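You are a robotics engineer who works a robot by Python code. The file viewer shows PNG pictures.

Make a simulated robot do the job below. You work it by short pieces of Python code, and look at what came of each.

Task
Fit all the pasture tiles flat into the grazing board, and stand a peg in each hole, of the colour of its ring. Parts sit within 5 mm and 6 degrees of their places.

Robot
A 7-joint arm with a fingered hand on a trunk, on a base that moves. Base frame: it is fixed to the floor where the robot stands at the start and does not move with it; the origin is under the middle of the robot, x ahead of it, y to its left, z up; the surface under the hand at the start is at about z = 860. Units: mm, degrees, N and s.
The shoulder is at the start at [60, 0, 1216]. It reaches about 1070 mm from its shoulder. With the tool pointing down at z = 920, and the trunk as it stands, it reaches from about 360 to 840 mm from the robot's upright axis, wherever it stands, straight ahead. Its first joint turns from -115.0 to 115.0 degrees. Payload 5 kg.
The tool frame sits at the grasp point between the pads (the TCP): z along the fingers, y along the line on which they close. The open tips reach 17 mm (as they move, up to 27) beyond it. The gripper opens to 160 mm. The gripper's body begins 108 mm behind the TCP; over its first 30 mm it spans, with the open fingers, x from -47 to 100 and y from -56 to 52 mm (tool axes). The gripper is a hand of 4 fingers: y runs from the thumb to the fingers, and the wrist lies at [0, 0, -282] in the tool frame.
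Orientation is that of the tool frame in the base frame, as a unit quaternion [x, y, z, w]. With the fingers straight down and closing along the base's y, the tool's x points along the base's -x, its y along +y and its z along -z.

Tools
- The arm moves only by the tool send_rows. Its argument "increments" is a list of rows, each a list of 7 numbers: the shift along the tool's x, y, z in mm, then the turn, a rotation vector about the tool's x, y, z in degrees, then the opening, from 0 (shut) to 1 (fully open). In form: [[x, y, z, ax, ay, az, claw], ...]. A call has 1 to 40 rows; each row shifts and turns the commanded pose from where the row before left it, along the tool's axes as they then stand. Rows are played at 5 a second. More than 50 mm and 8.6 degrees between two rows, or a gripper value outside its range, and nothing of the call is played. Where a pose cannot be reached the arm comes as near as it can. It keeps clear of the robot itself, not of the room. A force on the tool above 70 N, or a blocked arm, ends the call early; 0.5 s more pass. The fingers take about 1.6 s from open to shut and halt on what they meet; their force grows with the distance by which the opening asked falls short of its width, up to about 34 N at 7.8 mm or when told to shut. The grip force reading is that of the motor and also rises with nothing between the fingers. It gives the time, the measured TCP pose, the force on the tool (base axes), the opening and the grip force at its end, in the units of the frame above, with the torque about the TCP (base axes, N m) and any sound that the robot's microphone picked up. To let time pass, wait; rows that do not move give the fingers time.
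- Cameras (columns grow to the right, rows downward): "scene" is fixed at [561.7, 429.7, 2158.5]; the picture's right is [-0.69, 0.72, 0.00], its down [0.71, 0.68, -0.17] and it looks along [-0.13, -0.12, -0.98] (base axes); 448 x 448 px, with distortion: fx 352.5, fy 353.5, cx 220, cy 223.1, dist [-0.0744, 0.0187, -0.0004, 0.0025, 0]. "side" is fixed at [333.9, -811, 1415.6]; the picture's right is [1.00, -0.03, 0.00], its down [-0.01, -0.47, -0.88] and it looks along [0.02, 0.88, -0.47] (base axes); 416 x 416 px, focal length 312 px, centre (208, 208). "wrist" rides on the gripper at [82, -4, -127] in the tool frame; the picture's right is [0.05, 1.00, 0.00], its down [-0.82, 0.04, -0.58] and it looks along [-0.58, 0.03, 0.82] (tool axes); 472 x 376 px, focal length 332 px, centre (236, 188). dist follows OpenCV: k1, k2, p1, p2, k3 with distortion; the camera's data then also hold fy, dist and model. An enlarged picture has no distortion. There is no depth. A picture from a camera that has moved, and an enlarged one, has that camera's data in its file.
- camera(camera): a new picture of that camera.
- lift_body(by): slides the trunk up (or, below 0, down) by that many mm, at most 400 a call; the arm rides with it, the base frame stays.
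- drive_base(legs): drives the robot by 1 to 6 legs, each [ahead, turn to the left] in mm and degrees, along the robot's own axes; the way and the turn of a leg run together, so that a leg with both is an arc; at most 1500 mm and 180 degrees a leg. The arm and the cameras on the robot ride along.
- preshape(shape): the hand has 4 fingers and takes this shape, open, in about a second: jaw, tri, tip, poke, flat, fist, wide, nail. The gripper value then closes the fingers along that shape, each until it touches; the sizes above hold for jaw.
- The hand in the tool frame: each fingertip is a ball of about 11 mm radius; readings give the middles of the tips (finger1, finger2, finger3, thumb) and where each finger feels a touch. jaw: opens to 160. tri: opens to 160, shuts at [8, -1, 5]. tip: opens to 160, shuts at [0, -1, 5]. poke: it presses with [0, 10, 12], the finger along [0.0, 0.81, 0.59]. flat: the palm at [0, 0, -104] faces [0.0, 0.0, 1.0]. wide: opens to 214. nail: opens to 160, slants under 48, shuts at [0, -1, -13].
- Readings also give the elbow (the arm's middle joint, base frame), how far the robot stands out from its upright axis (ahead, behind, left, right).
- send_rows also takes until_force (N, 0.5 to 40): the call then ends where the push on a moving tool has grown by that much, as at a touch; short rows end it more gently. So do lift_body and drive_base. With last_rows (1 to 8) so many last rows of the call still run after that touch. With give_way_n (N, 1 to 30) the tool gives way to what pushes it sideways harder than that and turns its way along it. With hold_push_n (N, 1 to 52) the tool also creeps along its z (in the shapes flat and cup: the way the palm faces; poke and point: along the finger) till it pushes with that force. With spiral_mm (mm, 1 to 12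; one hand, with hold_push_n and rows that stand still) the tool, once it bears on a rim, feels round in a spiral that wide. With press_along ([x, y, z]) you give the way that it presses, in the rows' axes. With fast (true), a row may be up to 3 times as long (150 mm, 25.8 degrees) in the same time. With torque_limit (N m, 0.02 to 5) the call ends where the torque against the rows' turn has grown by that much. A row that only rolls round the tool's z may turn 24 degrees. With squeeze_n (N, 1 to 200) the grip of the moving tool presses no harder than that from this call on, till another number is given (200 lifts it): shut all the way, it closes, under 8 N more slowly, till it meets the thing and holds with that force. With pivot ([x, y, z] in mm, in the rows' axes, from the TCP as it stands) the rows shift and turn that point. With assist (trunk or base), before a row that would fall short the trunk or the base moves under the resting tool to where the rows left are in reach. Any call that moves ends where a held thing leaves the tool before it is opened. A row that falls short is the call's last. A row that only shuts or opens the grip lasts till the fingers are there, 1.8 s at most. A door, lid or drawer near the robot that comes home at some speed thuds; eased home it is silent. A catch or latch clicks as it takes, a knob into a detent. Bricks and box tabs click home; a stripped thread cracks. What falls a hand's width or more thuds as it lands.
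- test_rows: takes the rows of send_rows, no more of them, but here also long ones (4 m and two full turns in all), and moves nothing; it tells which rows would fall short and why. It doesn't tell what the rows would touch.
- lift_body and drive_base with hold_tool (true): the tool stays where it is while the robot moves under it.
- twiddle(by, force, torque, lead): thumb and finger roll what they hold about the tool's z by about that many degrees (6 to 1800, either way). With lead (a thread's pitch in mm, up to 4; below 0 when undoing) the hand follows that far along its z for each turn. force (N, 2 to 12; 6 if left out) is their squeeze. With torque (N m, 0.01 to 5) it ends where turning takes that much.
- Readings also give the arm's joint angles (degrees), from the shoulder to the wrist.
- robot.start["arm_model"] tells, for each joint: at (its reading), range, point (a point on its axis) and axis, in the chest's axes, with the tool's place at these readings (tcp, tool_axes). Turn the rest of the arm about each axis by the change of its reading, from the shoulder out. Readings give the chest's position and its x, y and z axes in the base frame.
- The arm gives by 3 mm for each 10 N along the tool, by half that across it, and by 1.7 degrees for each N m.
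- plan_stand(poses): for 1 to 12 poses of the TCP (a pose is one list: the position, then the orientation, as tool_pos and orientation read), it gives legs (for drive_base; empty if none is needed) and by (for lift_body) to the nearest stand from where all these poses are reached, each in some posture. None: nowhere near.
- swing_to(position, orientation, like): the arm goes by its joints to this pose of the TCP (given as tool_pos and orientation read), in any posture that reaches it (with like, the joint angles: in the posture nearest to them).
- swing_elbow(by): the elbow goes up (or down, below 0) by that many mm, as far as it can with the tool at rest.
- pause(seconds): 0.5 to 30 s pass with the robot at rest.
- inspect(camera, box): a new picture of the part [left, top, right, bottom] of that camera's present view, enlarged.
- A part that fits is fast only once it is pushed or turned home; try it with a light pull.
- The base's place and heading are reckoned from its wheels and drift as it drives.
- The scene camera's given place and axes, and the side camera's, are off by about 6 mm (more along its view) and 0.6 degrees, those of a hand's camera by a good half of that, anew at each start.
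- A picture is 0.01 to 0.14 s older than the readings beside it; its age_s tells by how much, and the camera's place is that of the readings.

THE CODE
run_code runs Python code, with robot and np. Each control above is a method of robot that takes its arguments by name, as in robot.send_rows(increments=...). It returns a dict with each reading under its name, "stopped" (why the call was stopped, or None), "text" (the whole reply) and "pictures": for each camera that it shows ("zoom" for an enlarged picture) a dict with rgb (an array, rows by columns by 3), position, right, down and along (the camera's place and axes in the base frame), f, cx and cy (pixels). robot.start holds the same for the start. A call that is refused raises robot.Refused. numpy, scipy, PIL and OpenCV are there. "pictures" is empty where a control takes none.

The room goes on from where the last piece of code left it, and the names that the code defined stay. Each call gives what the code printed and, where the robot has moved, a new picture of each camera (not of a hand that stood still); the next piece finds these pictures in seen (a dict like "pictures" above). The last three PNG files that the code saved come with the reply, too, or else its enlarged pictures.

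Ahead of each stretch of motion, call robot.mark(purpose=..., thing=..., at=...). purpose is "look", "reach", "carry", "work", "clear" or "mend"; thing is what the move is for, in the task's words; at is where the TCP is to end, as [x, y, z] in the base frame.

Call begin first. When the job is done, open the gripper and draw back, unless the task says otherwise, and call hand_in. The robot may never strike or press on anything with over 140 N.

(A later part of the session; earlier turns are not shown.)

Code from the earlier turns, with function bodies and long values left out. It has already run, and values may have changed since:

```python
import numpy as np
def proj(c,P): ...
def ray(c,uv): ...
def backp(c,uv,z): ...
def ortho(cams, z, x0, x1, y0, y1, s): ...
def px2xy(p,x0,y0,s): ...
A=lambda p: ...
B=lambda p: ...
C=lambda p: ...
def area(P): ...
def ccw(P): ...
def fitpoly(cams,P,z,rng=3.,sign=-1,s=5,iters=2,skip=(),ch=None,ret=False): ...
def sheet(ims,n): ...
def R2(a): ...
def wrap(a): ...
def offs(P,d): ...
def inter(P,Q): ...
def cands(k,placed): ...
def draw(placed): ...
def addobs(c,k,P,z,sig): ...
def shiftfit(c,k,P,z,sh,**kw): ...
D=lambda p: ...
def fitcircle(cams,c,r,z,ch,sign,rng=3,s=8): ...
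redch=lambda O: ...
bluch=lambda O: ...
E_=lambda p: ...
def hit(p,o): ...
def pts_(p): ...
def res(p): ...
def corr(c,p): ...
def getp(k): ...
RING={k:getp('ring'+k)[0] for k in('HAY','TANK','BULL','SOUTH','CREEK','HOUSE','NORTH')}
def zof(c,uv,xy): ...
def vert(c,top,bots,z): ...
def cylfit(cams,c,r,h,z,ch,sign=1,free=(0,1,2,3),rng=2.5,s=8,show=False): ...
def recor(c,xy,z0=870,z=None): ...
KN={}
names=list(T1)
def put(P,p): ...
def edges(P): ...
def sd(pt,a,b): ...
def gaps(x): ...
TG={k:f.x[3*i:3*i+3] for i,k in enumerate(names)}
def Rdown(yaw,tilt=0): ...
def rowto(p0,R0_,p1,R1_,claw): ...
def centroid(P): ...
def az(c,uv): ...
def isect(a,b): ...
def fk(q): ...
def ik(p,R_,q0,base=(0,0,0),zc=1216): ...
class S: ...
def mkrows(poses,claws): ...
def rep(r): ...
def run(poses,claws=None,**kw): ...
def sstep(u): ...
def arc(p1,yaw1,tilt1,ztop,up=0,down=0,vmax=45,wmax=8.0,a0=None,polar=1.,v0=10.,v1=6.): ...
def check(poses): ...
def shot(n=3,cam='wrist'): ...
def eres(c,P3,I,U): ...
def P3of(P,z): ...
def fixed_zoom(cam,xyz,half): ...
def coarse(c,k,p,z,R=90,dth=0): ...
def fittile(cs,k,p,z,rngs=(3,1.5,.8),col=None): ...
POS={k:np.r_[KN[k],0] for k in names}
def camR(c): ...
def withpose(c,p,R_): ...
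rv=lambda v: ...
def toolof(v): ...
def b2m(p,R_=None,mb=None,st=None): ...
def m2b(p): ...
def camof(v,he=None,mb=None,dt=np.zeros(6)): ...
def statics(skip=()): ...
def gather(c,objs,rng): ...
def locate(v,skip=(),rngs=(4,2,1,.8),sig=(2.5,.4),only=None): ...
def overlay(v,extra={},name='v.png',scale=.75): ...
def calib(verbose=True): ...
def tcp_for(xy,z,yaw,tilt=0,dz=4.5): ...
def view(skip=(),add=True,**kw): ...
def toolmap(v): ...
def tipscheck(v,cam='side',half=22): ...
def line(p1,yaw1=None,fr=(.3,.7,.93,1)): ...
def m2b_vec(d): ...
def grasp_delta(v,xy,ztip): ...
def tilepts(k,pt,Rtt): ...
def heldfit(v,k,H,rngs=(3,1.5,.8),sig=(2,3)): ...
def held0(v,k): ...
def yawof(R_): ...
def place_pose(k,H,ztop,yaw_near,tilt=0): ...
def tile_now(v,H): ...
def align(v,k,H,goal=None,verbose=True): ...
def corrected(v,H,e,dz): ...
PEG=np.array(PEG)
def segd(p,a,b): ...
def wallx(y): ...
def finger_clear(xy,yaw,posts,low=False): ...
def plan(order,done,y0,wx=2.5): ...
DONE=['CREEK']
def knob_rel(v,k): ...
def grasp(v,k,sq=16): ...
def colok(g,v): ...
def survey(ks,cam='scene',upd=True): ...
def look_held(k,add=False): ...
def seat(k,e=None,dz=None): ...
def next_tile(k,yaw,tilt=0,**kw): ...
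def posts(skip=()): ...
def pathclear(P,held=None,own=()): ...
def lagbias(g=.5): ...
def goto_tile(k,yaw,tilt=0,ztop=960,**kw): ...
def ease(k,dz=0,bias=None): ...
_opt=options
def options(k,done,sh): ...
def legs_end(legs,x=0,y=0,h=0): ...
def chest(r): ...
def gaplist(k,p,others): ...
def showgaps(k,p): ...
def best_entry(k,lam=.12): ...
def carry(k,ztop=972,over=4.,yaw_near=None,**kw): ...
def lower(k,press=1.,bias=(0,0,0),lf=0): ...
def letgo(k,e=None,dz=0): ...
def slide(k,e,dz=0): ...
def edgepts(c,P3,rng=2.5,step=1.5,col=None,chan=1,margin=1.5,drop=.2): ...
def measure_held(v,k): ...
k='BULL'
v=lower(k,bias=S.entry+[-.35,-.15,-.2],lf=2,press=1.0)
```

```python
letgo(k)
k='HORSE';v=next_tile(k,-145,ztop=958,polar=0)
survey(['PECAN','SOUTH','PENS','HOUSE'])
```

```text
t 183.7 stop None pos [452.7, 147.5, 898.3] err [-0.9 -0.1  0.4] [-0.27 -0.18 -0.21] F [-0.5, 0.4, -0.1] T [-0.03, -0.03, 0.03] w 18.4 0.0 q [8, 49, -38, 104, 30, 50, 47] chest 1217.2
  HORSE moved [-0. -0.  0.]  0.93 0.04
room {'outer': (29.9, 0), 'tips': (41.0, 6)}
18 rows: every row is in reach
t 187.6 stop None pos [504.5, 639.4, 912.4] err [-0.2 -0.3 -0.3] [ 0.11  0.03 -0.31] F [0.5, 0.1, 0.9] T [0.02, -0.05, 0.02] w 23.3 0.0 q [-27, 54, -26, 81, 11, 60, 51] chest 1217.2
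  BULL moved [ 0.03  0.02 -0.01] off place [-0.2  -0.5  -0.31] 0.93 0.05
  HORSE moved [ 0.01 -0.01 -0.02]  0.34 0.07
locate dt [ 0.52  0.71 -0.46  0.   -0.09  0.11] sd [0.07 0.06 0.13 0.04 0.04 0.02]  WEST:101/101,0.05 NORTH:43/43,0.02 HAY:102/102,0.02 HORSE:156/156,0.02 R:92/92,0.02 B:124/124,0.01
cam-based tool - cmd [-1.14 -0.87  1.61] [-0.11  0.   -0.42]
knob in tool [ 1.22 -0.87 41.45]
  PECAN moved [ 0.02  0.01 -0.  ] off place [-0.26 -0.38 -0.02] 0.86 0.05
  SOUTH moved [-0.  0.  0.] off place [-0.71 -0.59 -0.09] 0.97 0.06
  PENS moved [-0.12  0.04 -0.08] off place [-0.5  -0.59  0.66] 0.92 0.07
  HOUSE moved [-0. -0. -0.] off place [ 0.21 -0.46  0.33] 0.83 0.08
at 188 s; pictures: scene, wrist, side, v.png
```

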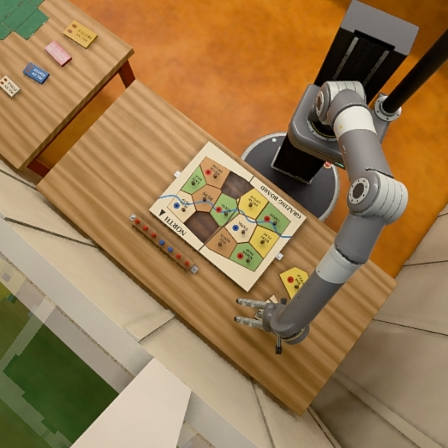

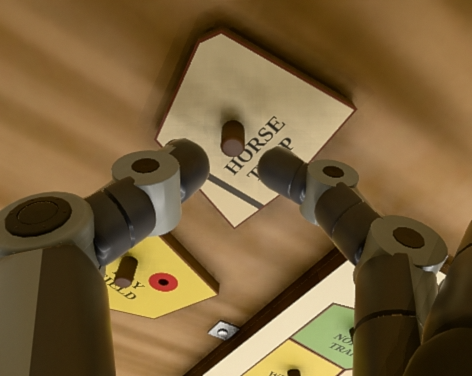

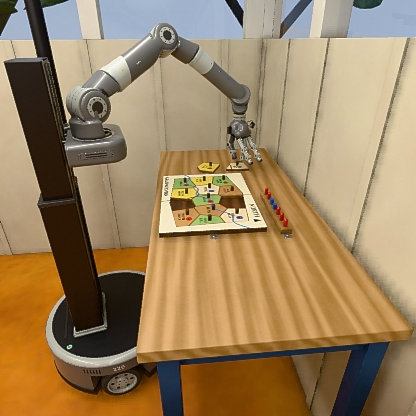

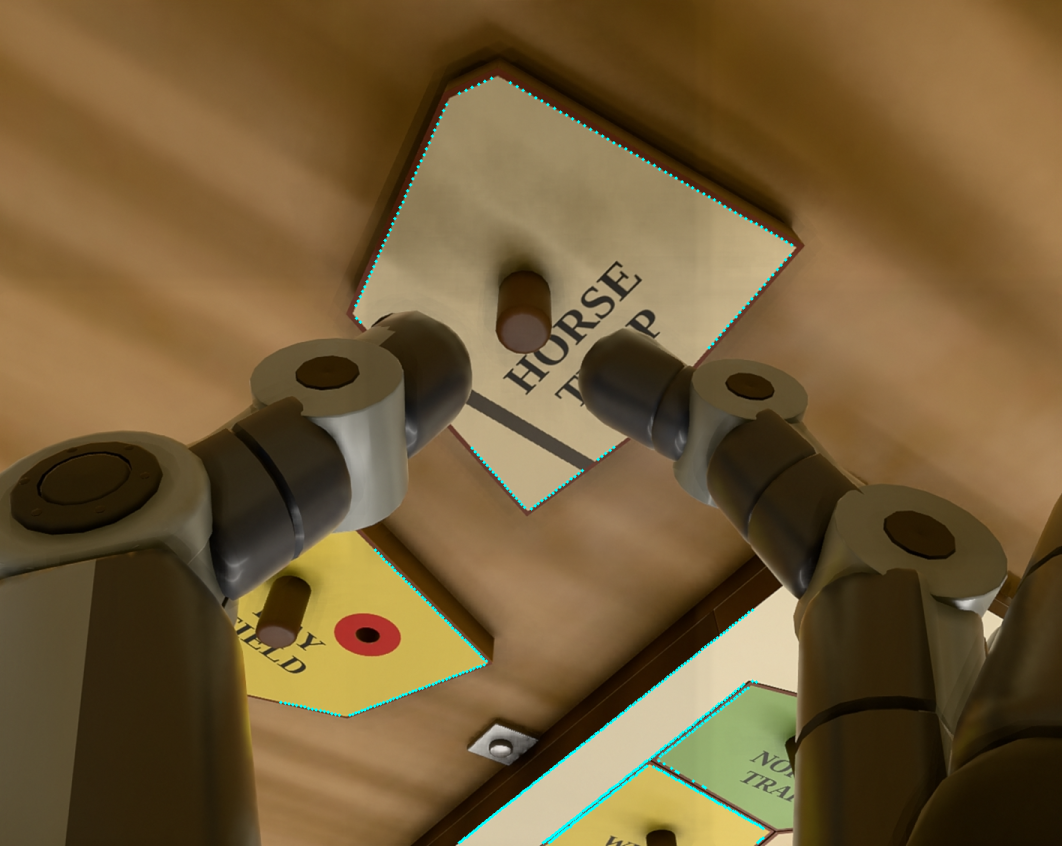

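```python
calib();locate(v);S.entry=best_entry(k,lam=.03)
v=grasp(v,k)
if S.last['grip_force']>10 and abs(S.H[0][0])<3: v=carry(k,polar=0,ztop=962)
```

```text
he [ 0.56  0.33 -0.28  0.09 -0.2  -0.35] [0.12 0.14 0.96 0.03 0.03 0.03]
mb {0: array([ 0.83, -0.51, -0.96, -0.02, -0.03, -0.11]), 1: array([ 2.58, -1.18, -0.95,  0.  ,  0.03, -0.38])} [0.15 0.13 0.96 0.02 0.03 0.02 0.18 0.14 0.97 0.02 0.03 0.02] cost 83.4
locate dt [ 0.39  0.62 -0.44 -0.01 -0.08  0.1 ] sd [0.07 0.06 0.13 0.04 0.04 0.02]  WEST:101/101,0.05 NORTH:43/43,0.02 HAY:102/102,0.02 HORSE:156/156,0.02 R:92/92,0.02 B:124/124,0.01
entry offset [ 0.15 -0.03 -0.01] gaps {'R': 1.1, 'SOUTH': 1.9, 'PENS': 1.0, 'HOUSE': 1.7, 'PECAN': 1.2} nominal {'R': 1.0, 'SOUTH': 1.9, 'PENS': 1.2, 'HOUSE': 1.8, 'PECAN': 1.2}
delta [  0.67   0.22 -21.15]
t 190.1 stop None pos [504.9, 640.8, 892.4] err [-0.5  0.8  0.9] [ 0.14 -0.07 -0.31] F [-0.3, -0.7, 0.1] T [0.0, -0.02, 0.0] w 10.3 16.4 q [-27, 56, -25, 80, 12, 58, 52] chest 1217.2
    touch: [-, [-1.0, 4.7, 4.9], -, [0.0, -7.5, 3.1]]
locate dt [-0.66 -1.04 -0.07 -0.28 -0.03  0.13] sd [0.11 0.12 0.33 0.33 0.16 0.09]  HORSE:144/144,0.04
cam-based tool - cmd [0.5  0.86 0.61] [ 0.06 -0.17 -0.4 ]
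held HORSE knob in tool [ 0.17 -1.31 19.23] change [ 0.1   0.04 -0.44  0.43  0.28  0.02] lean [-0.26  0.7 ] 143/143 0.01 edges [11 48  6 31 23 24] sd [0.13 0.07 0.47 0.41 0.32 0.09]
room {'tips': (44.9, 10), 'tile': (25.6, 13), 'outer': (45.7, 8)}
18 rows: every row is in reach
t 194.2 stop None pos [256.5, 224.0, 917.0] err [-3.6  0.3  2.1] [ 0.11 -0.3  -0.21] F [0.0, -0.6, -0.4] T [0.03, -0.01, -0.01] w 10.3 15.5 q [-6, 30, -45, 141, 45, 31, 65] chest 1217.3
    touch: [-, [-0.5, 5.8, 5.2], -, [1.0, -7.7, 4.3]]
held HORSE knob in tool [ 0.66 -1.48 19.17] change [ 0.49 -0.17 -0.06  1.04  0.35  0.11] lean [-0.61  1.75] 148/148 0.01 edges [14 51  6 32 22 23] sd [0.13 0.07 0.47 0.41 0.32 0.09]
locate dt [ 0.77 -0.95 -0.47 -0.03  0.06 -0.13] sd [0.07 0.06 0.09 0.04 0.05 0.03]  PECAN:91/91,0.08 CREEK:49/49,0.04 HOUSE:94/94,0.06 TANK:33/33,0.02 PENS:27/27,0.05 SOUTH:93/93,0.03 R:116/116,0.01 B:193/193,0.01
to go [1.46 0.76 0.41] top z 896.6 lowest bottom over frame 4.4 highest 7.6 lean [-1.79 -0.72]
gaps now {'R': -0.8, 'SOUTH': 1.7, 'PENS': 2.3, 'HOUSE': 3.3, 'PECAN': 1.9}
at 194 s; pictures: scene, wrist, side, v.png
```

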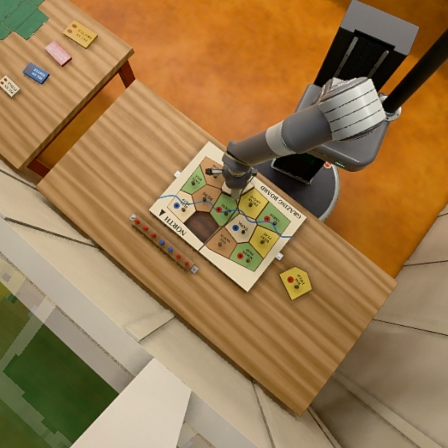

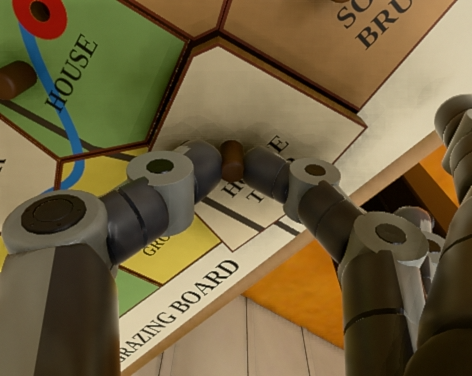

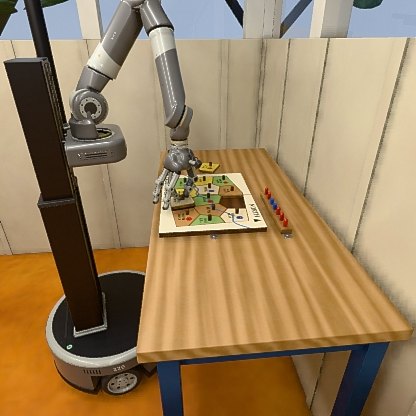

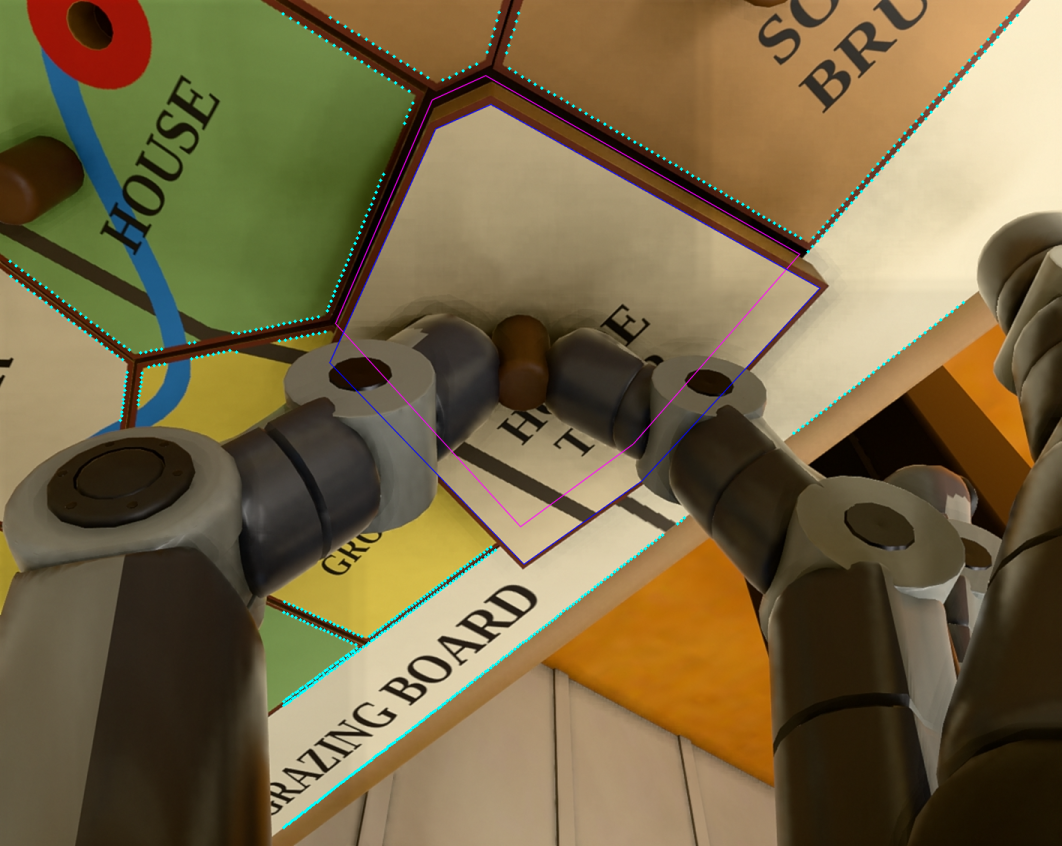

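```python
v=ease(k,-2.4,S.entry+lagbias(.3)*[1,1,.4])
```

```text
lag [-3.22  0.39] -0.11
t 194.9 stop None pos [258.9, 226.0, 913.0] err [-1.8  1.5  0.5] [ 0.06 -0.15  0.04] F [-0.5, 0.2, -0.7] T [0.01, 0.0, -0.01] w 10.3 16.0 q [-6, 30, -44, 141, 45, 30, 65] chest 1217.3
    touch: [-, [-0.9, 5.5, 4.8], -, [1.2, -7.7, 3.9]]
held HORSE knob in tool [ 0.66 -1.48 19.13] change [ 0.01 -0.   -0.03  0.04  0.01  0.  ] lean [-0.63  1.78] 148/148 0.01 edges [14 51  6 32 22 23] sd [0.13 0.07 0.47 0.4  0.32 0.09]
locate dt [-0.07 -0.28 -1.4  -0.03 -0.09  0.02] sd [0.08 0.06 0.09 0.05 0.05 0.03]  PECAN:90/90,0.08 CREEK:48/48,0.03 HOUSE:69/69,0.06 TANK:33/33,0.02 PENS:26/26,0.06 SOUTH:94/94,0.03 R:116/116,0.02 B:189/189,0.01
to go [ 0.48 -1.46 -0.11] top z 893.6 lowest bottom over frame 1.4 highest 4.6 lean [-1.82 -0.72]
gaps now {'R': 0.5, 'SOUTH': 3.4, 'PENS': 2.2, 'HOUSE': 1.9, 'PECAN': -0.1}
at 195 s; pictures: scene, wrist, side, v.png
```

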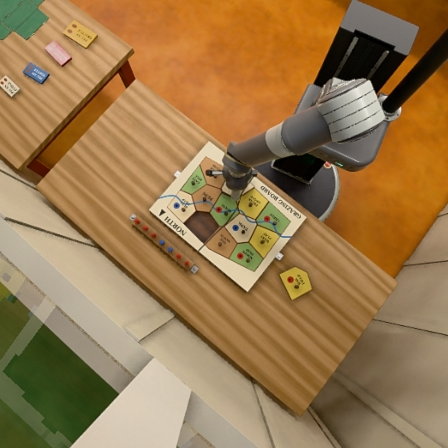

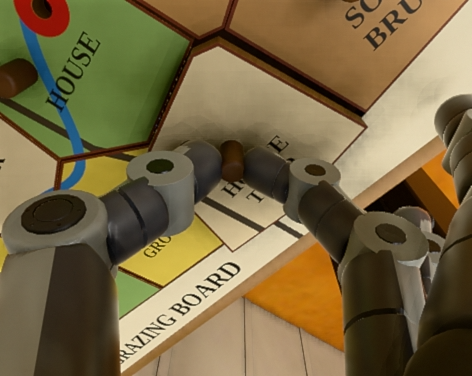

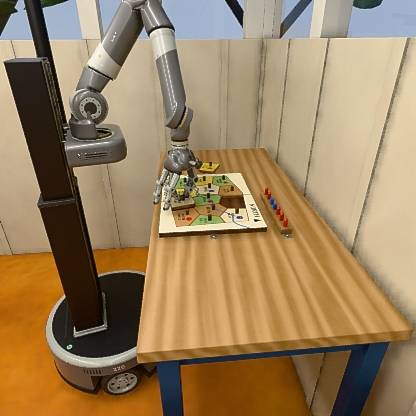

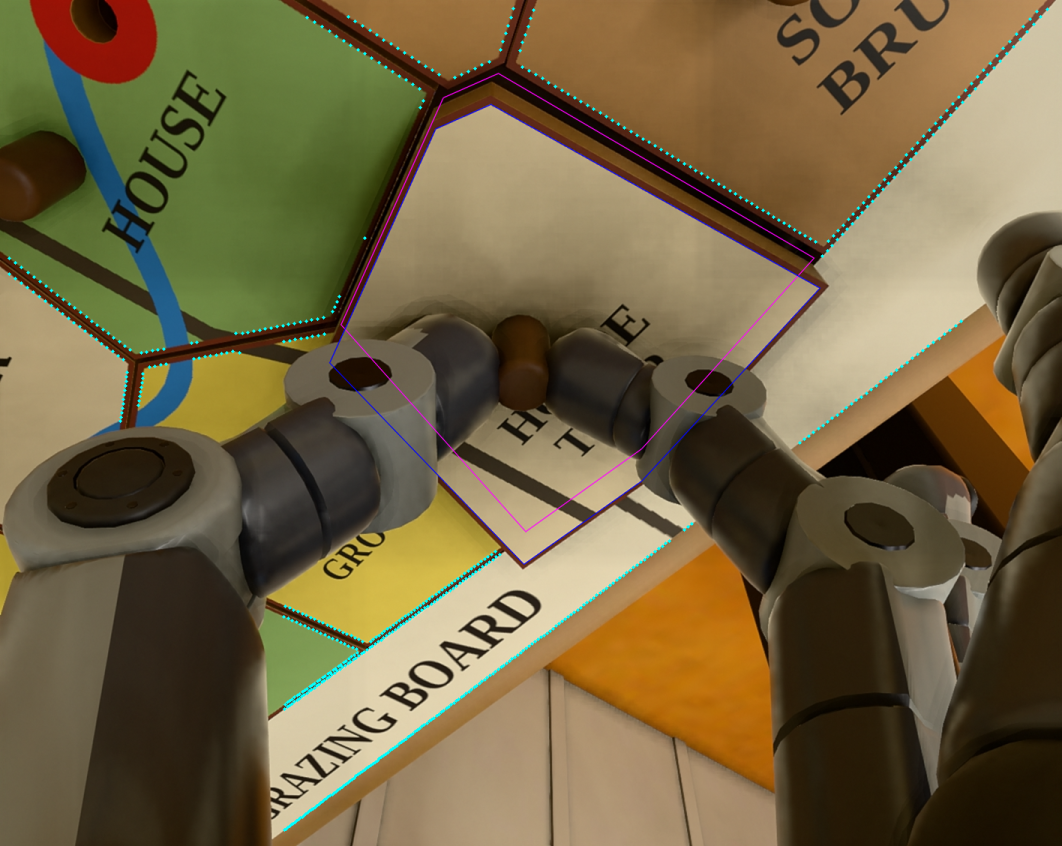

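```python
def ease(k,dz=0,bias=None):
    e=S.e+bias;print('correction',e.round(2));p1,y1=corrected(S.v,S.H,e,dz);run(line(p1,y1,fr=(.6,1,1)));return look_held(k)
v=ease(k,-.3,S.entry+[-.25,0,0])
```

```text
correction [ 0.38 -1.49 -0.12]
t 195.6 stop None pos [258.8, 223.9, 912.6] err [-2.3  0.9  0.4] [ 0.06 -0.15  0.  ] F [0.6, 0.1, -0.8] T [-0.02, -0.03, 0.01] w 10.3 15.4 q [-5, 30, -44, 141, 45, 30, 64] chest 1217.3
    touch: [-, [0.1, 5.5, 4.6], -, [0.0, -7.5, 3.7]]
held HORSE knob in tool [ 0.66 -1.48 19.13] change [ 0.    0.   -0.    0.    0.01  0.  ] lean [-0.64  1.79] 148/148 0.01 edges [14 51  6 32 22 23] sd [0.13 0.07 0.47 0.4  0.32 0.09]
locate dt [ 1.23 -0.42 -0.23 -0.1  -0.01  0.  ] sd [0.08 0.06 0.09 0.05 0.05 0.03]  PECAN:91/91,0.07 CREEK:47/47,0.03 HOUSE:70/70,0.06 TANK:30/30,0.02 PENS:27/27,0.06 SOUTH:96/96,0.03 R:117/117,0.02 B:190/190,0.01
to go [ 0.34 -0.03 -0.09] top z 893.4 lowest bottom over frame 1.2 highest 4.4 lean [-1.85 -0.73]
gaps now {'R': 0.6, 'SOUTH': 2.0, 'PENS': 1.5, 'HOUSE': 2.2, 'PECAN': 1.3}
at 196 s; pictures: scene, wrist, side, v.png
```

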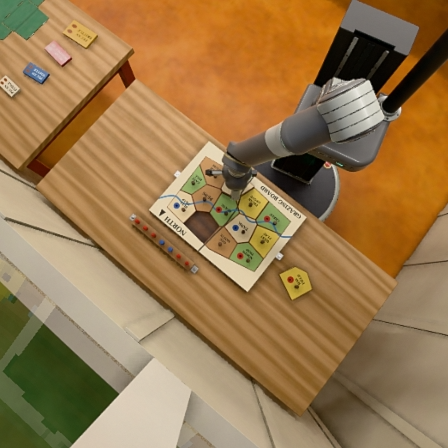

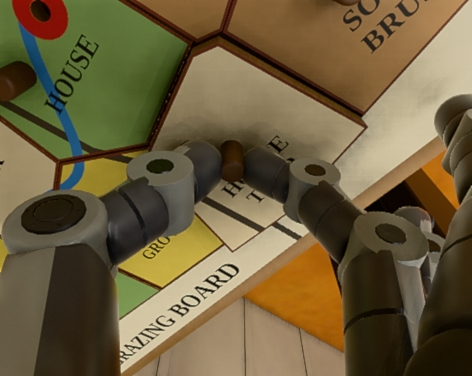

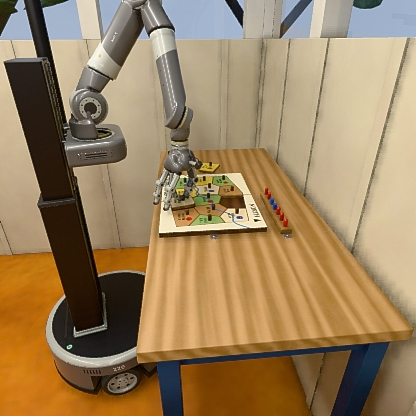

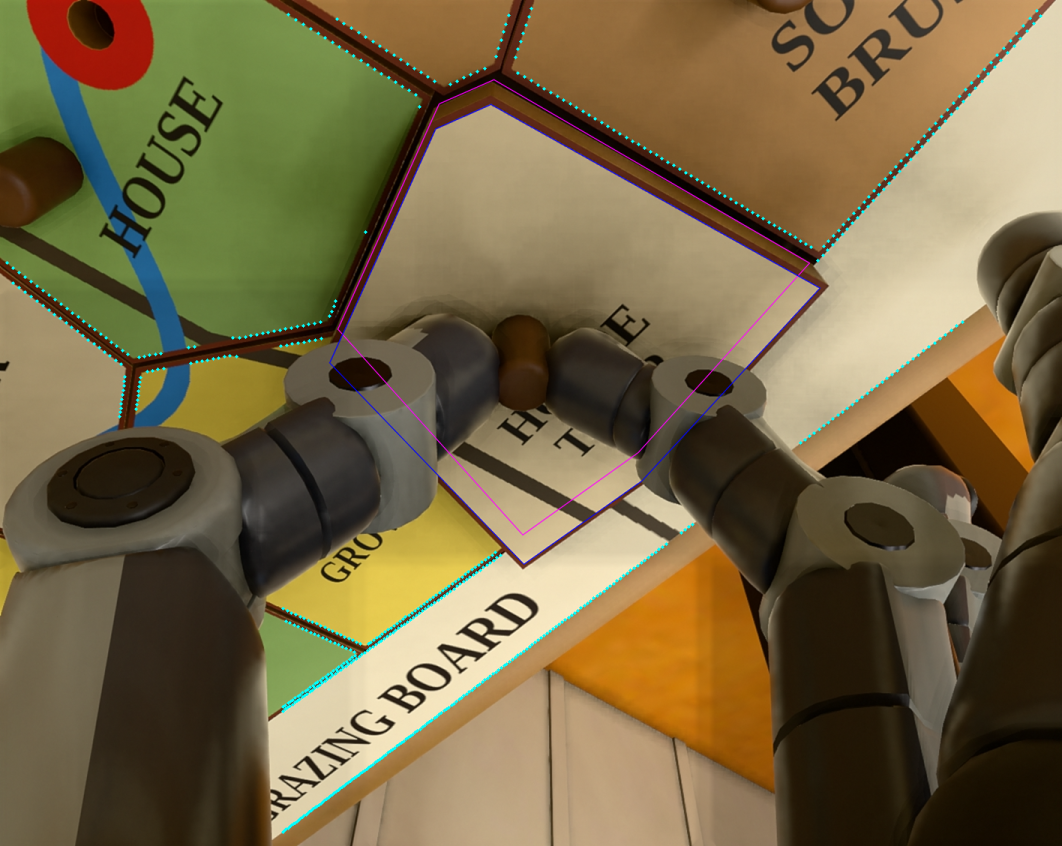

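```python
v=lower(k,bias=np.array([-.35,-.15,0]),press=.9)
```

```text
correction [-0.01 -0.18 -0.09]
t 197.6 stop None pos [260.1, 223.4, 900.4] err [-1.   0.6  2.6] [ 0.06 -0.15 -0.27] F [0.8, 0.0, 0.6] T [0.0, 0.0, 0.03] w 10.4 16.0 q [-3, 32, -41, 140, 50, 28, 62] chest 1217.5
    touch: [-, [1.6, 5.0, 6.2], -, [1.4, -8.2, 3.1]]
held HORSE knob in tool [ 0.58 -0.99 18.87] change [-0.09  0.49 -0.26 -1.73 -0.68 -0.29] lean [0.05 0.06] 149/149 0.01 edges [13 51  6 33 23 23] sd [0.13 0.07 0.46 0.43 0.32 0.09]
locate dt [ 1.23 -0.48 -0.8  -0.11 -0.04 -0.07] sd [0.07 0.09 0.11 0.04 0.06 0.03]  PECAN:103/103,0.06 CREEK:42/42,0.03 HOUSE:93/93,0.07 TANK:17/17,0.01 PENS:26/26,0.02 SOUTH:42/42,0.05 R:114/114,0.02 B:164/164,0.01
to go [0.27 0.3  0.12] top z 879.3 lowest bottom over frame -11.1 highest -11.0 lean [-0.05 -0.03]
gaps now {'R': 0.7, 'SOUTH': 1.8, 'PENS': 1.3, 'HOUSE': 2.1, 'PECAN': 1.5}
at 198 s; pictures: scene, wrist, side, v.png
```

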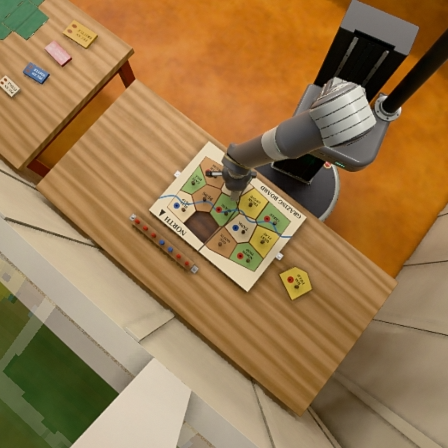

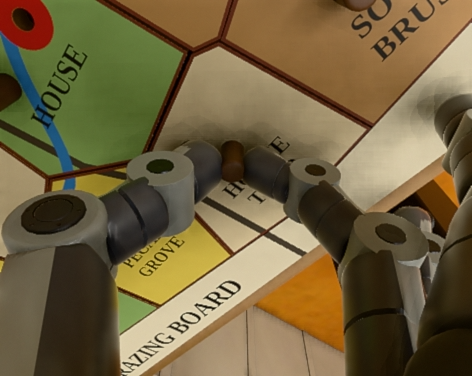

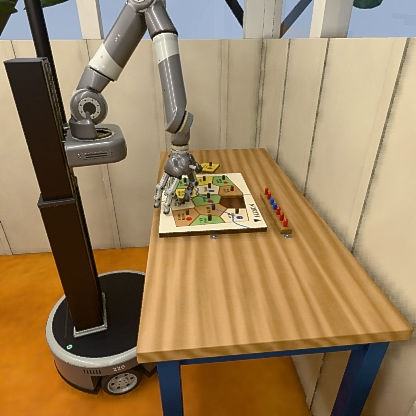

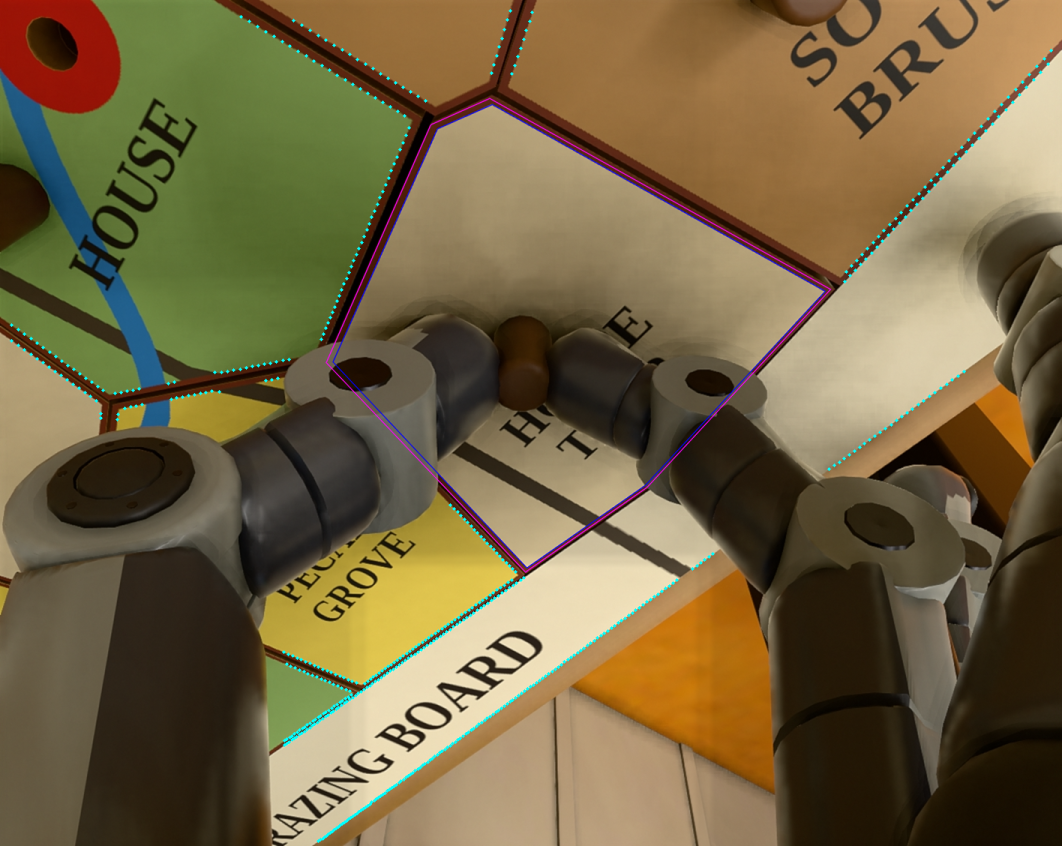

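```python
print([(y,round(y1),round(c)) for y,y1,c,_ in _opt('HAY',DONE+['HORSE'],S.sh)]);print(S.yaw)
# peg plan: headings at the rack and at the holes
RINGL={m:RING[m]-KN[m] for m in RING}
def ringxy(m): return put(RINGL[m][None],POS[m] if m in DONE else TG[m])[0]
def tips_clear(xy,yaw,ps):
    ey=np.array([-np.sin(np.radians(yaw)),np.cos(np.radians(yaw))]);return min([segd(p,xy-45*ey,xy+42*ey)-13.5-7.5 for p in ps]+[99])
kn=[TG[m][:2] for m in names]
for m in RING:
    xy=ringxy(m);print(m,xy.round(),[(y,round(min(finger_clear(xy,y,kn+list(PEG)),tips_clear(xy,y,kn)))) for y in range(-300,0,10) if min(finger_clear(xy,y,kn+list(PEG)),tips_clear(xy,y,kn))>3])
```

```text
[(-150, -130, 9), (-65, -45, 12), (-60, -40, 22), (-55, -35, 17), (-50, -30, 11), (-20, 0, 14), (-15, 5, 10)]
-228.76074184398465
HAY [464. 217.] [(-300, 3), (-250, 4), (-240, 3), (-50, 4)]
TANK [372. 330.] [(-290, 3), (-260, 11), (-230, 5), (-220, 4), (-90, 11), (-60, 8)]
BULL [462. 114.] [(-260, 8), (-230, 7), (-220, 4), (-120, 4), (-60, 4), (-40, 4)]
SOUTH [288. 110.] [(-300, 4), (-290, 7), (-280, 6), (-270, 7), (-260, 11), (-250, 11), (-240, 10), (-230, 7), (-220, 4), (-120, 4), (-110, 7), (-100, 9), (-90, 10), (-50, 6)]
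CREEK [268. 392.] [(-300, 3), (-290, 6), (-280, 9), (-270, 10), (-260, 11), (-250, 10), (-240, 9), (-230, 6), (-220, 3), (-110, 6), (-60, 9)]
HOUSE [365. 238.] [(-260, 8), (-220, 5), (-80, 6)]
NORTH [436. 413.] [(-290, 4), (-280, 4), (-240, 6), (-230, 7), (-120, 4), (-110, 7), (-100, 9), (-90, 11), (-80, 12), (-70, 11), (-60, 10), (-50, 7), (-40, 4)]
at 198 s; pictures: none, as the robot has not moved
```

```python
letgo(k)
k='HAY';v=next_tile(k,-150,ztop=952,polar=0)
survey(['OAK','BULL','PENS','HOUSE'])
```

```text
t 198.9 stop None pos [259.7, 223.8, 899.9] err [-1.4  1.   2.1] [ 0.16 -0.2  -0.27] F [0.1, -0.5, 0.7] T [0.0, 0.06, -0.03] w 18.6 0.0 q [-2, 32, -41, 140, 50, 28, 62] chest 1217.4
  HAY moved [-0.  0. -0.]  0.97 0.04
room {'outer': (35.7, 10), 'tips': (35.0, 5)}
16 rows: every row is in reach
t 202.6 stop None pos [371.0, 635.9, 912.1] err [-2.1  1.1 -0.5] [-0.13 -0.39 -0.45] F [-0.6, 0.0, 0.5] T [0.01, 0.0, -0.01] w 20.1 0.1 q [-39, 42, -27, 106, 18, 45, 62] chest 1217.4
  HORSE moved [0.04 0.09 0.06] off place [-0.23 -0.22 -0.06] 0.93 0.04
  HAY moved [-0. -0. -0.]  0.26 0.05
locate dt [-0.63 -0.48 -0.94 -0.1  -0.03  0.13] sd [0.09 0.08 0.18 0.07 0.07 0.03]  CREEK:43/43,0.03 HAY:150/150,0.03 R:75/75,0.03 B:100/100,0.01
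cam-based tool - cmd [-0.95  1.11  1.54] [-0.18 -0.3  -0.69]
knob in tool [1.56e+00 4.00e-02 4.09e+01]
  OAK moved [-0.  0. -0.] off place [-0.75  0.69  0.03] 0.93 0.05
  BULL moved [-0. -0.  0.] off place [-0.2  -0.5  -0.31] 0.93 0.05
  PENS moved [ 0.02 -0.01  0.  ] off place [-0.48 -0.6   0.66] 0.92 0.07
  HOUSE moved [0.01 0.   0.01] off place [ 0.22 -0.46  0.34] 0.82 0.08
at 203 s; pictures: scene, wrist, side, v.png
```

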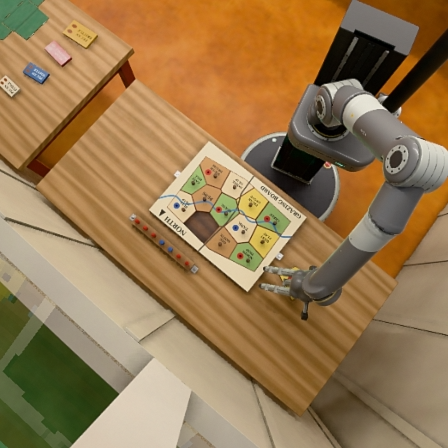

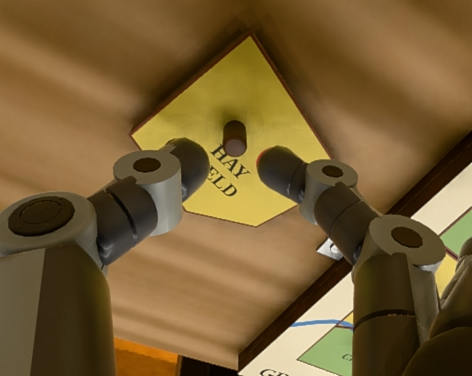

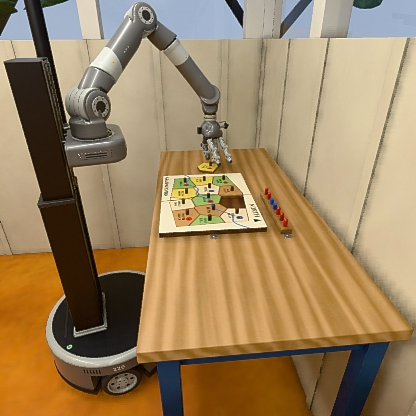

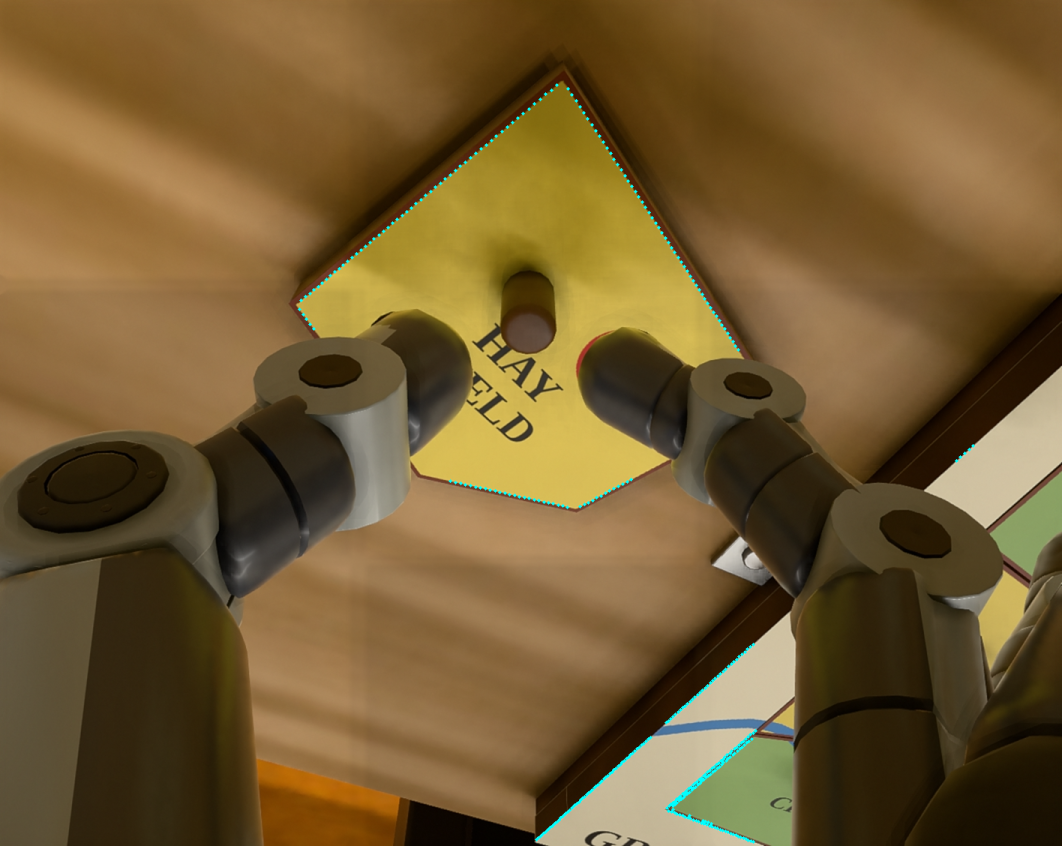

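```python
calib();locate(v);S.entry=best_entry(k,lam=.03)
v=grasp(v,k)
if S.last['grip_force']>10 and abs(S.H[0][0])<3: v=carry(k,polar=0,ztop=962,over=3.5)
```

```text
he [ 0.59  0.35 -0.28  0.09 -0.2  -0.34] [0.11 0.13 0.96 0.03 0.02 0.03]
mb {0: array([ 0.82, -0.52, -0.95, -0.02, -0.03, -0.11]), 1: array([ 2.68, -1.29, -1.03, -0.  ,  0.03, -0.37])} [0.15 0.13 0.96 0.02 0.03 0.02 0.17 0.13 0.97 0.02 0.03 0.02] cost 91.5
locate dt [-0.64 -0.36 -0.85 -0.09 -0.03  0.13] sd [0.09 0.08 0.18 0.07 0.07 0.03]  CREEK:43/43,0.03 HAY:150/150,0.03 R:75/75,0.03 B:100/100,0.01
entry offset [-0.15 -0.54  0.01] gaps {'R': 1.1, 'OAK': 2.9, 'HOUSE': 1.1, 'PENS': 1.8, 'BULL': 1.5} nominal {'R': 1.0, 'OAK': 2.4, 'HOUSE': 1.1, 'PENS': 2.2, 'BULL': 2.1}
delta [  1.59  -0.61 -20.59]
t 205.0 stop None pos [373.0, 636.8, 892.8] err [-1.7  2.6  0.7] [-0.16 -0.28  0.02] F [0.3, -0.8, -0.3] T [-0.03, 0.01, 0.01] w 8.0 15.4 q [-38, 44, -26, 106, 19, 43, 61] chest 1217.4
    touch: [-, [-0.3, 5.9, 5.8], -, [-0.4, -6.9, 4.2]]
locate dt [ 0.28  0.43 -0.99 -0.27 -0.23  0.1 ] sd [0.09 0.1  0.56 0.25 0.31 0.12]  HAY:143/143,0.03
cam-based tool - cmd [-1.44  1.57  1.35] [-0.2  -0.22 -0.19]
held HAY knob in tool [-0.43 -0.32 20.  ] change [-0.01  0.    0.03  0.11 -0.04  0.01] lean [0.17 0.74] 143/143 0.02 edges [23 41 49  0 30] sd [0.32 0.1  1.04 0.22 0.67 0.12]
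room {'outer': (19.3, 15), 'tile': (23.9, 12), 'tips': (44.5, 10)}
16 rows: every row is in reach
t 208.6 stop None pos [453.4, 250.3, 915.4] err [-2.   0.8  0. ] [-0.1  -0.05 -0.32] F [-0.7, -0.2, -1.4] T [0.0, 0.04, 0.02] w 8.0 16.0 q [8, 40, -23, 108, 14, 43, 1] chest 1217.6
    touch: [-, [-0.2, 6.3, 5.8], -, [-0.4, -6.9, 4.1]]
held HAY knob in tool [ 0.27 -0.63 19.79] change [ 0.7  -0.31 -0.21  1.61  1.95 -0.14] lean [-1.78  2.35] 150/150 0.03 edges [21 42 54  4 29] sd [0.16 0.06 0.49 0.21 0.33 0.12]
locate dt [-0.85 -1.07  1.05 -0.17 -0.02  0.04] sd [0.04 0.05 0.08 0.02 0.03 0.02]  HOUSE:60/60,0.09 EAST:116/116,0.03 OAK:99/99,0.06 TANK:82/82,0.02 BULL:72/72,0.03 PENS:136/136,0.04 SOUTH:125/125,0.03 R:198/198,0.05 B:138/138,0.03
to go [ 1.93 -0.22  0.25] top z 895.5 lowest bottom over frame 1.8 highest 7.0 lean [ 0.43 -2.66]
gaps now {'R': 2.9, 'OAK': 1.9, 'HOUSE': -1.0, 'PENS': 0.6, 'BULL': 2.3}
at 209 s; pictures: scene, wrist, side, v.png
```

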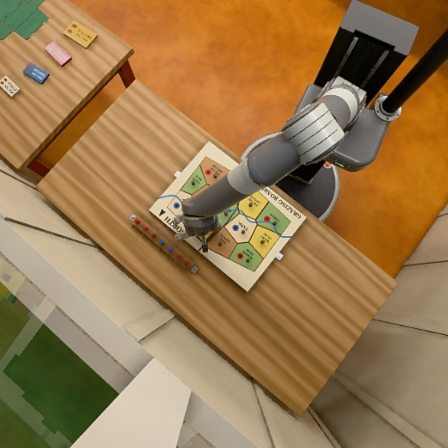

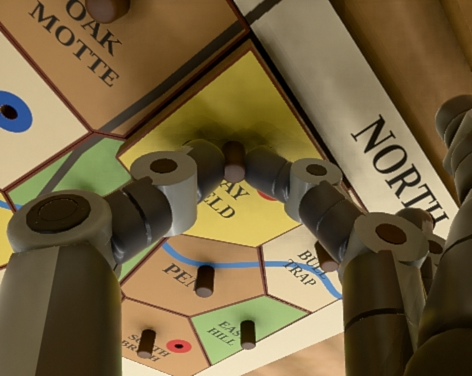

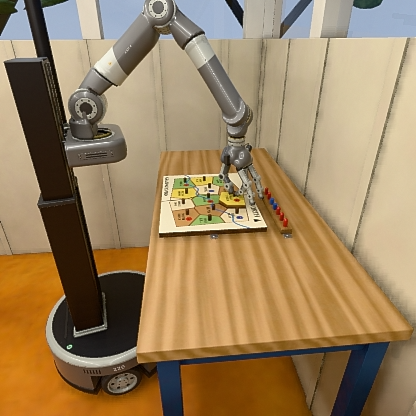

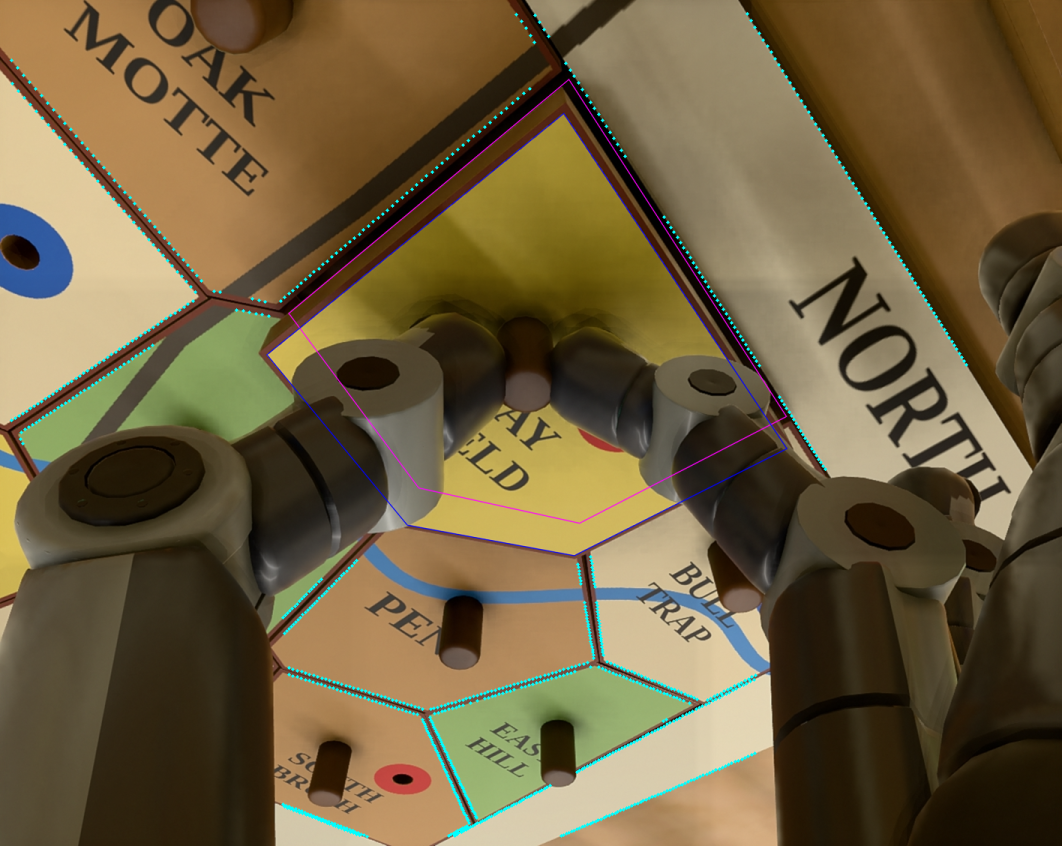

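```python
v=ease(k,-.6,S.entry+lagbias(.2)*[1,1,.5])
```

```text
lag [-1.63  0.97] -0.31
correction [ 1.46 -0.57  0.15]
t 209.5 stop None pos [454.2, 248.3, 915.5] err [-2.7 -0.6  0.7] [-0.11 -0.3   0.15] F [0.3, 0.2, -1.1] T [0.02, -0.01, -0.06] w 8.0 16.1 q [8, 40, -23, 108, 14, 43, 0] chest 1217.5
    touch: [-, [-0.4, 6.2, 5.6], -, [-0.1, -5.9, 4.8]]
held HAY knob in tool [ 0.29 -0.64 19.73] change [ 0.01 -0.01 -0.06  0.01  0.02 -0.  ] lean [-1.8   2.35] 150/150 0.03 edges [21 42 54  4 29] sd [0.16 0.06 0.48 0.21 0.32 0.11]
locate dt [ 0.16 -1.08  0.96 -0.03 -0.07 -0.  ] sd [0.05 0.05 0.09 0.02 0.03 0.02]  HOUSE:54/54,0.07 EAST:114/114,0.03 OAK:98/98,0.06 TANK:77/77,0.02 BULL:72/72,0.04 PENS:128/128,0.04 SOUTH:120/120,0.03 R:133/133,0.05 B:147/147,0.03
to go [ 0.02  0.68 -0.23] top z 895.6 lowest bottom over frame 1.9 highest 7.1 lean [ 0.36 -2.7 ]
gaps now {'R': 0.8, 'OAK': 3.0, 'HOUSE': 1.4, 'PENS': 1.9, 'BULL': 1.3}
at 210 s; pictures: scene, wrist, side, v.png
```

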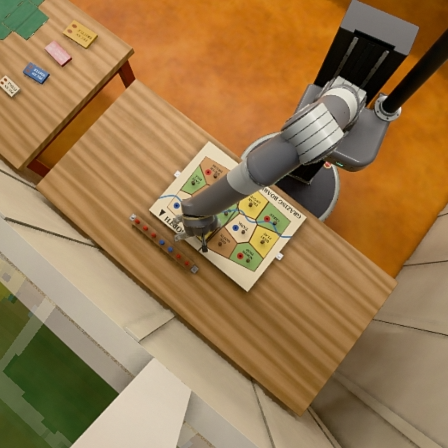

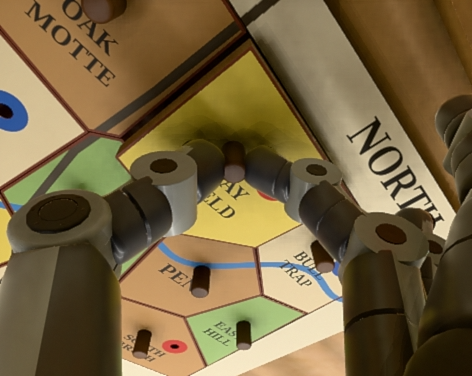

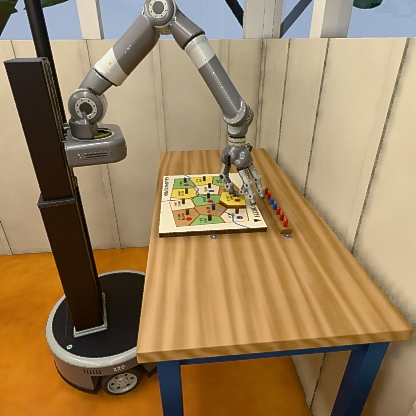

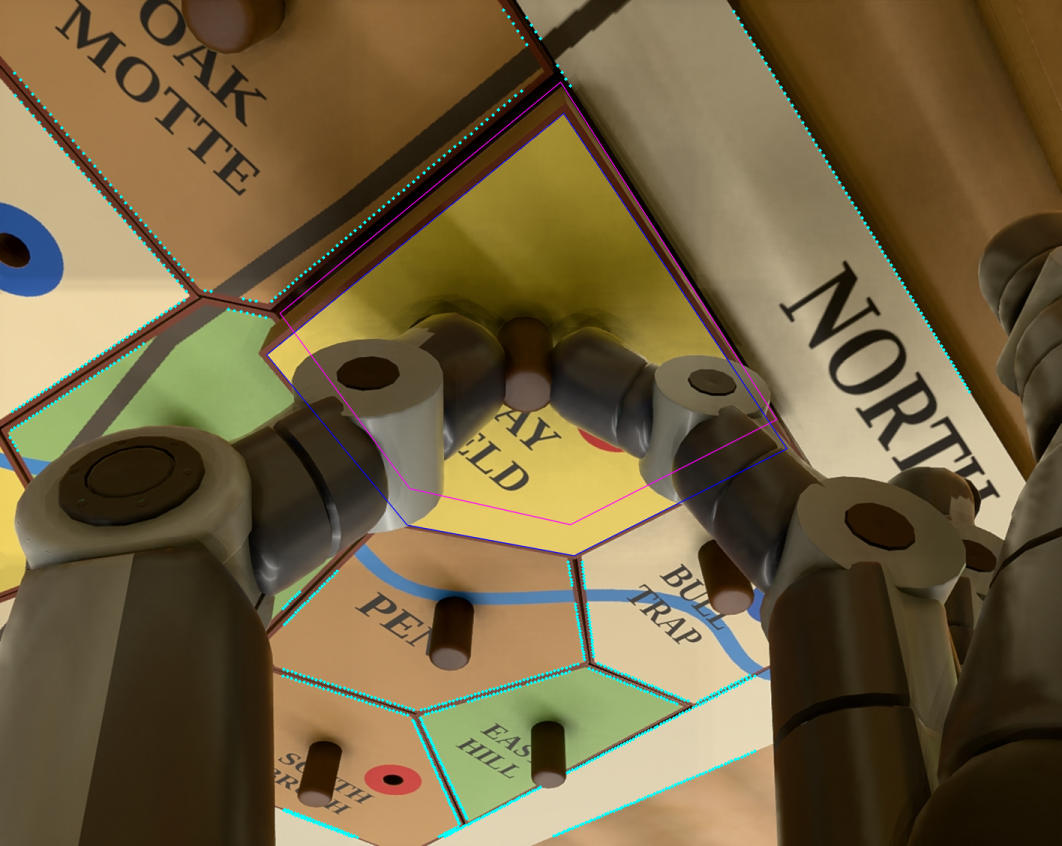

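```python
v=lower(k,bias=S.entry+[-.35,0,.05],press=.9)
```

```text
correction [-0.48  0.14 -0.17]
t 211.5 stop stopped in row 7: the force on the tool changed by as much as was asked; the commanded pose now lies on the row's line, as far along as the tool got pos [454.4, 249.7, 904.1] err [-2.   0.6  5.9] [-0.16 -0.2  -0.3 ] F [0.6, 0.0, 1.6] T [-0.02, 0.11, -0.02] w 8.2 15.8 q [8, 41, -23, 108, 15, 42, 1] chest 1217.5
    touch: [-, [0.9, 6.8, 5.5], -, [-0.6, -7.6, 6.3]]
    stopped in row 7: the force on the tool changed by as much as was asked; the commanded pose now lies on the row's line, as far along as the tool got
held HAY knob in tool [-0.97 -1.   19.32] change [-1.25 -0.36 -0.41  3.35 -4.82 -0.46] lean [3.04 5.69] 155/155 0.03 edges [22 42 54  7 30] sd [0.14 0.06 0.44 0.23 0.34 0.11]
locate dt [-0.44 -0.51  0.82 -0.08 -0.07 -0.01] sd [0.04 0.05 0.1  0.02 0.04 0.02]  HOUSE:64/64,0.06 EAST:95/95,0.20 OAK:97/97,0.05 TANK:68/68,0.03 BULL:73/73,0.04 PENS:85/103,0.35 SOUTH:86/86,0.04 R:149/149,0.04 B:111/111,0.03
to go [ 2.18  0.74 -0.02] top z 884.5 lowest bottom over frame -10.8 highest 0.0 lean [ 6.17 -1.2 ]
gaps now {'R': 3.2, 'OAK': 3.1, 'HOUSE': -0.9, 'PENS': 0.0, 'BULL': 1.3}
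at 212 s; pictures: scene, wrist, side, v.png
```

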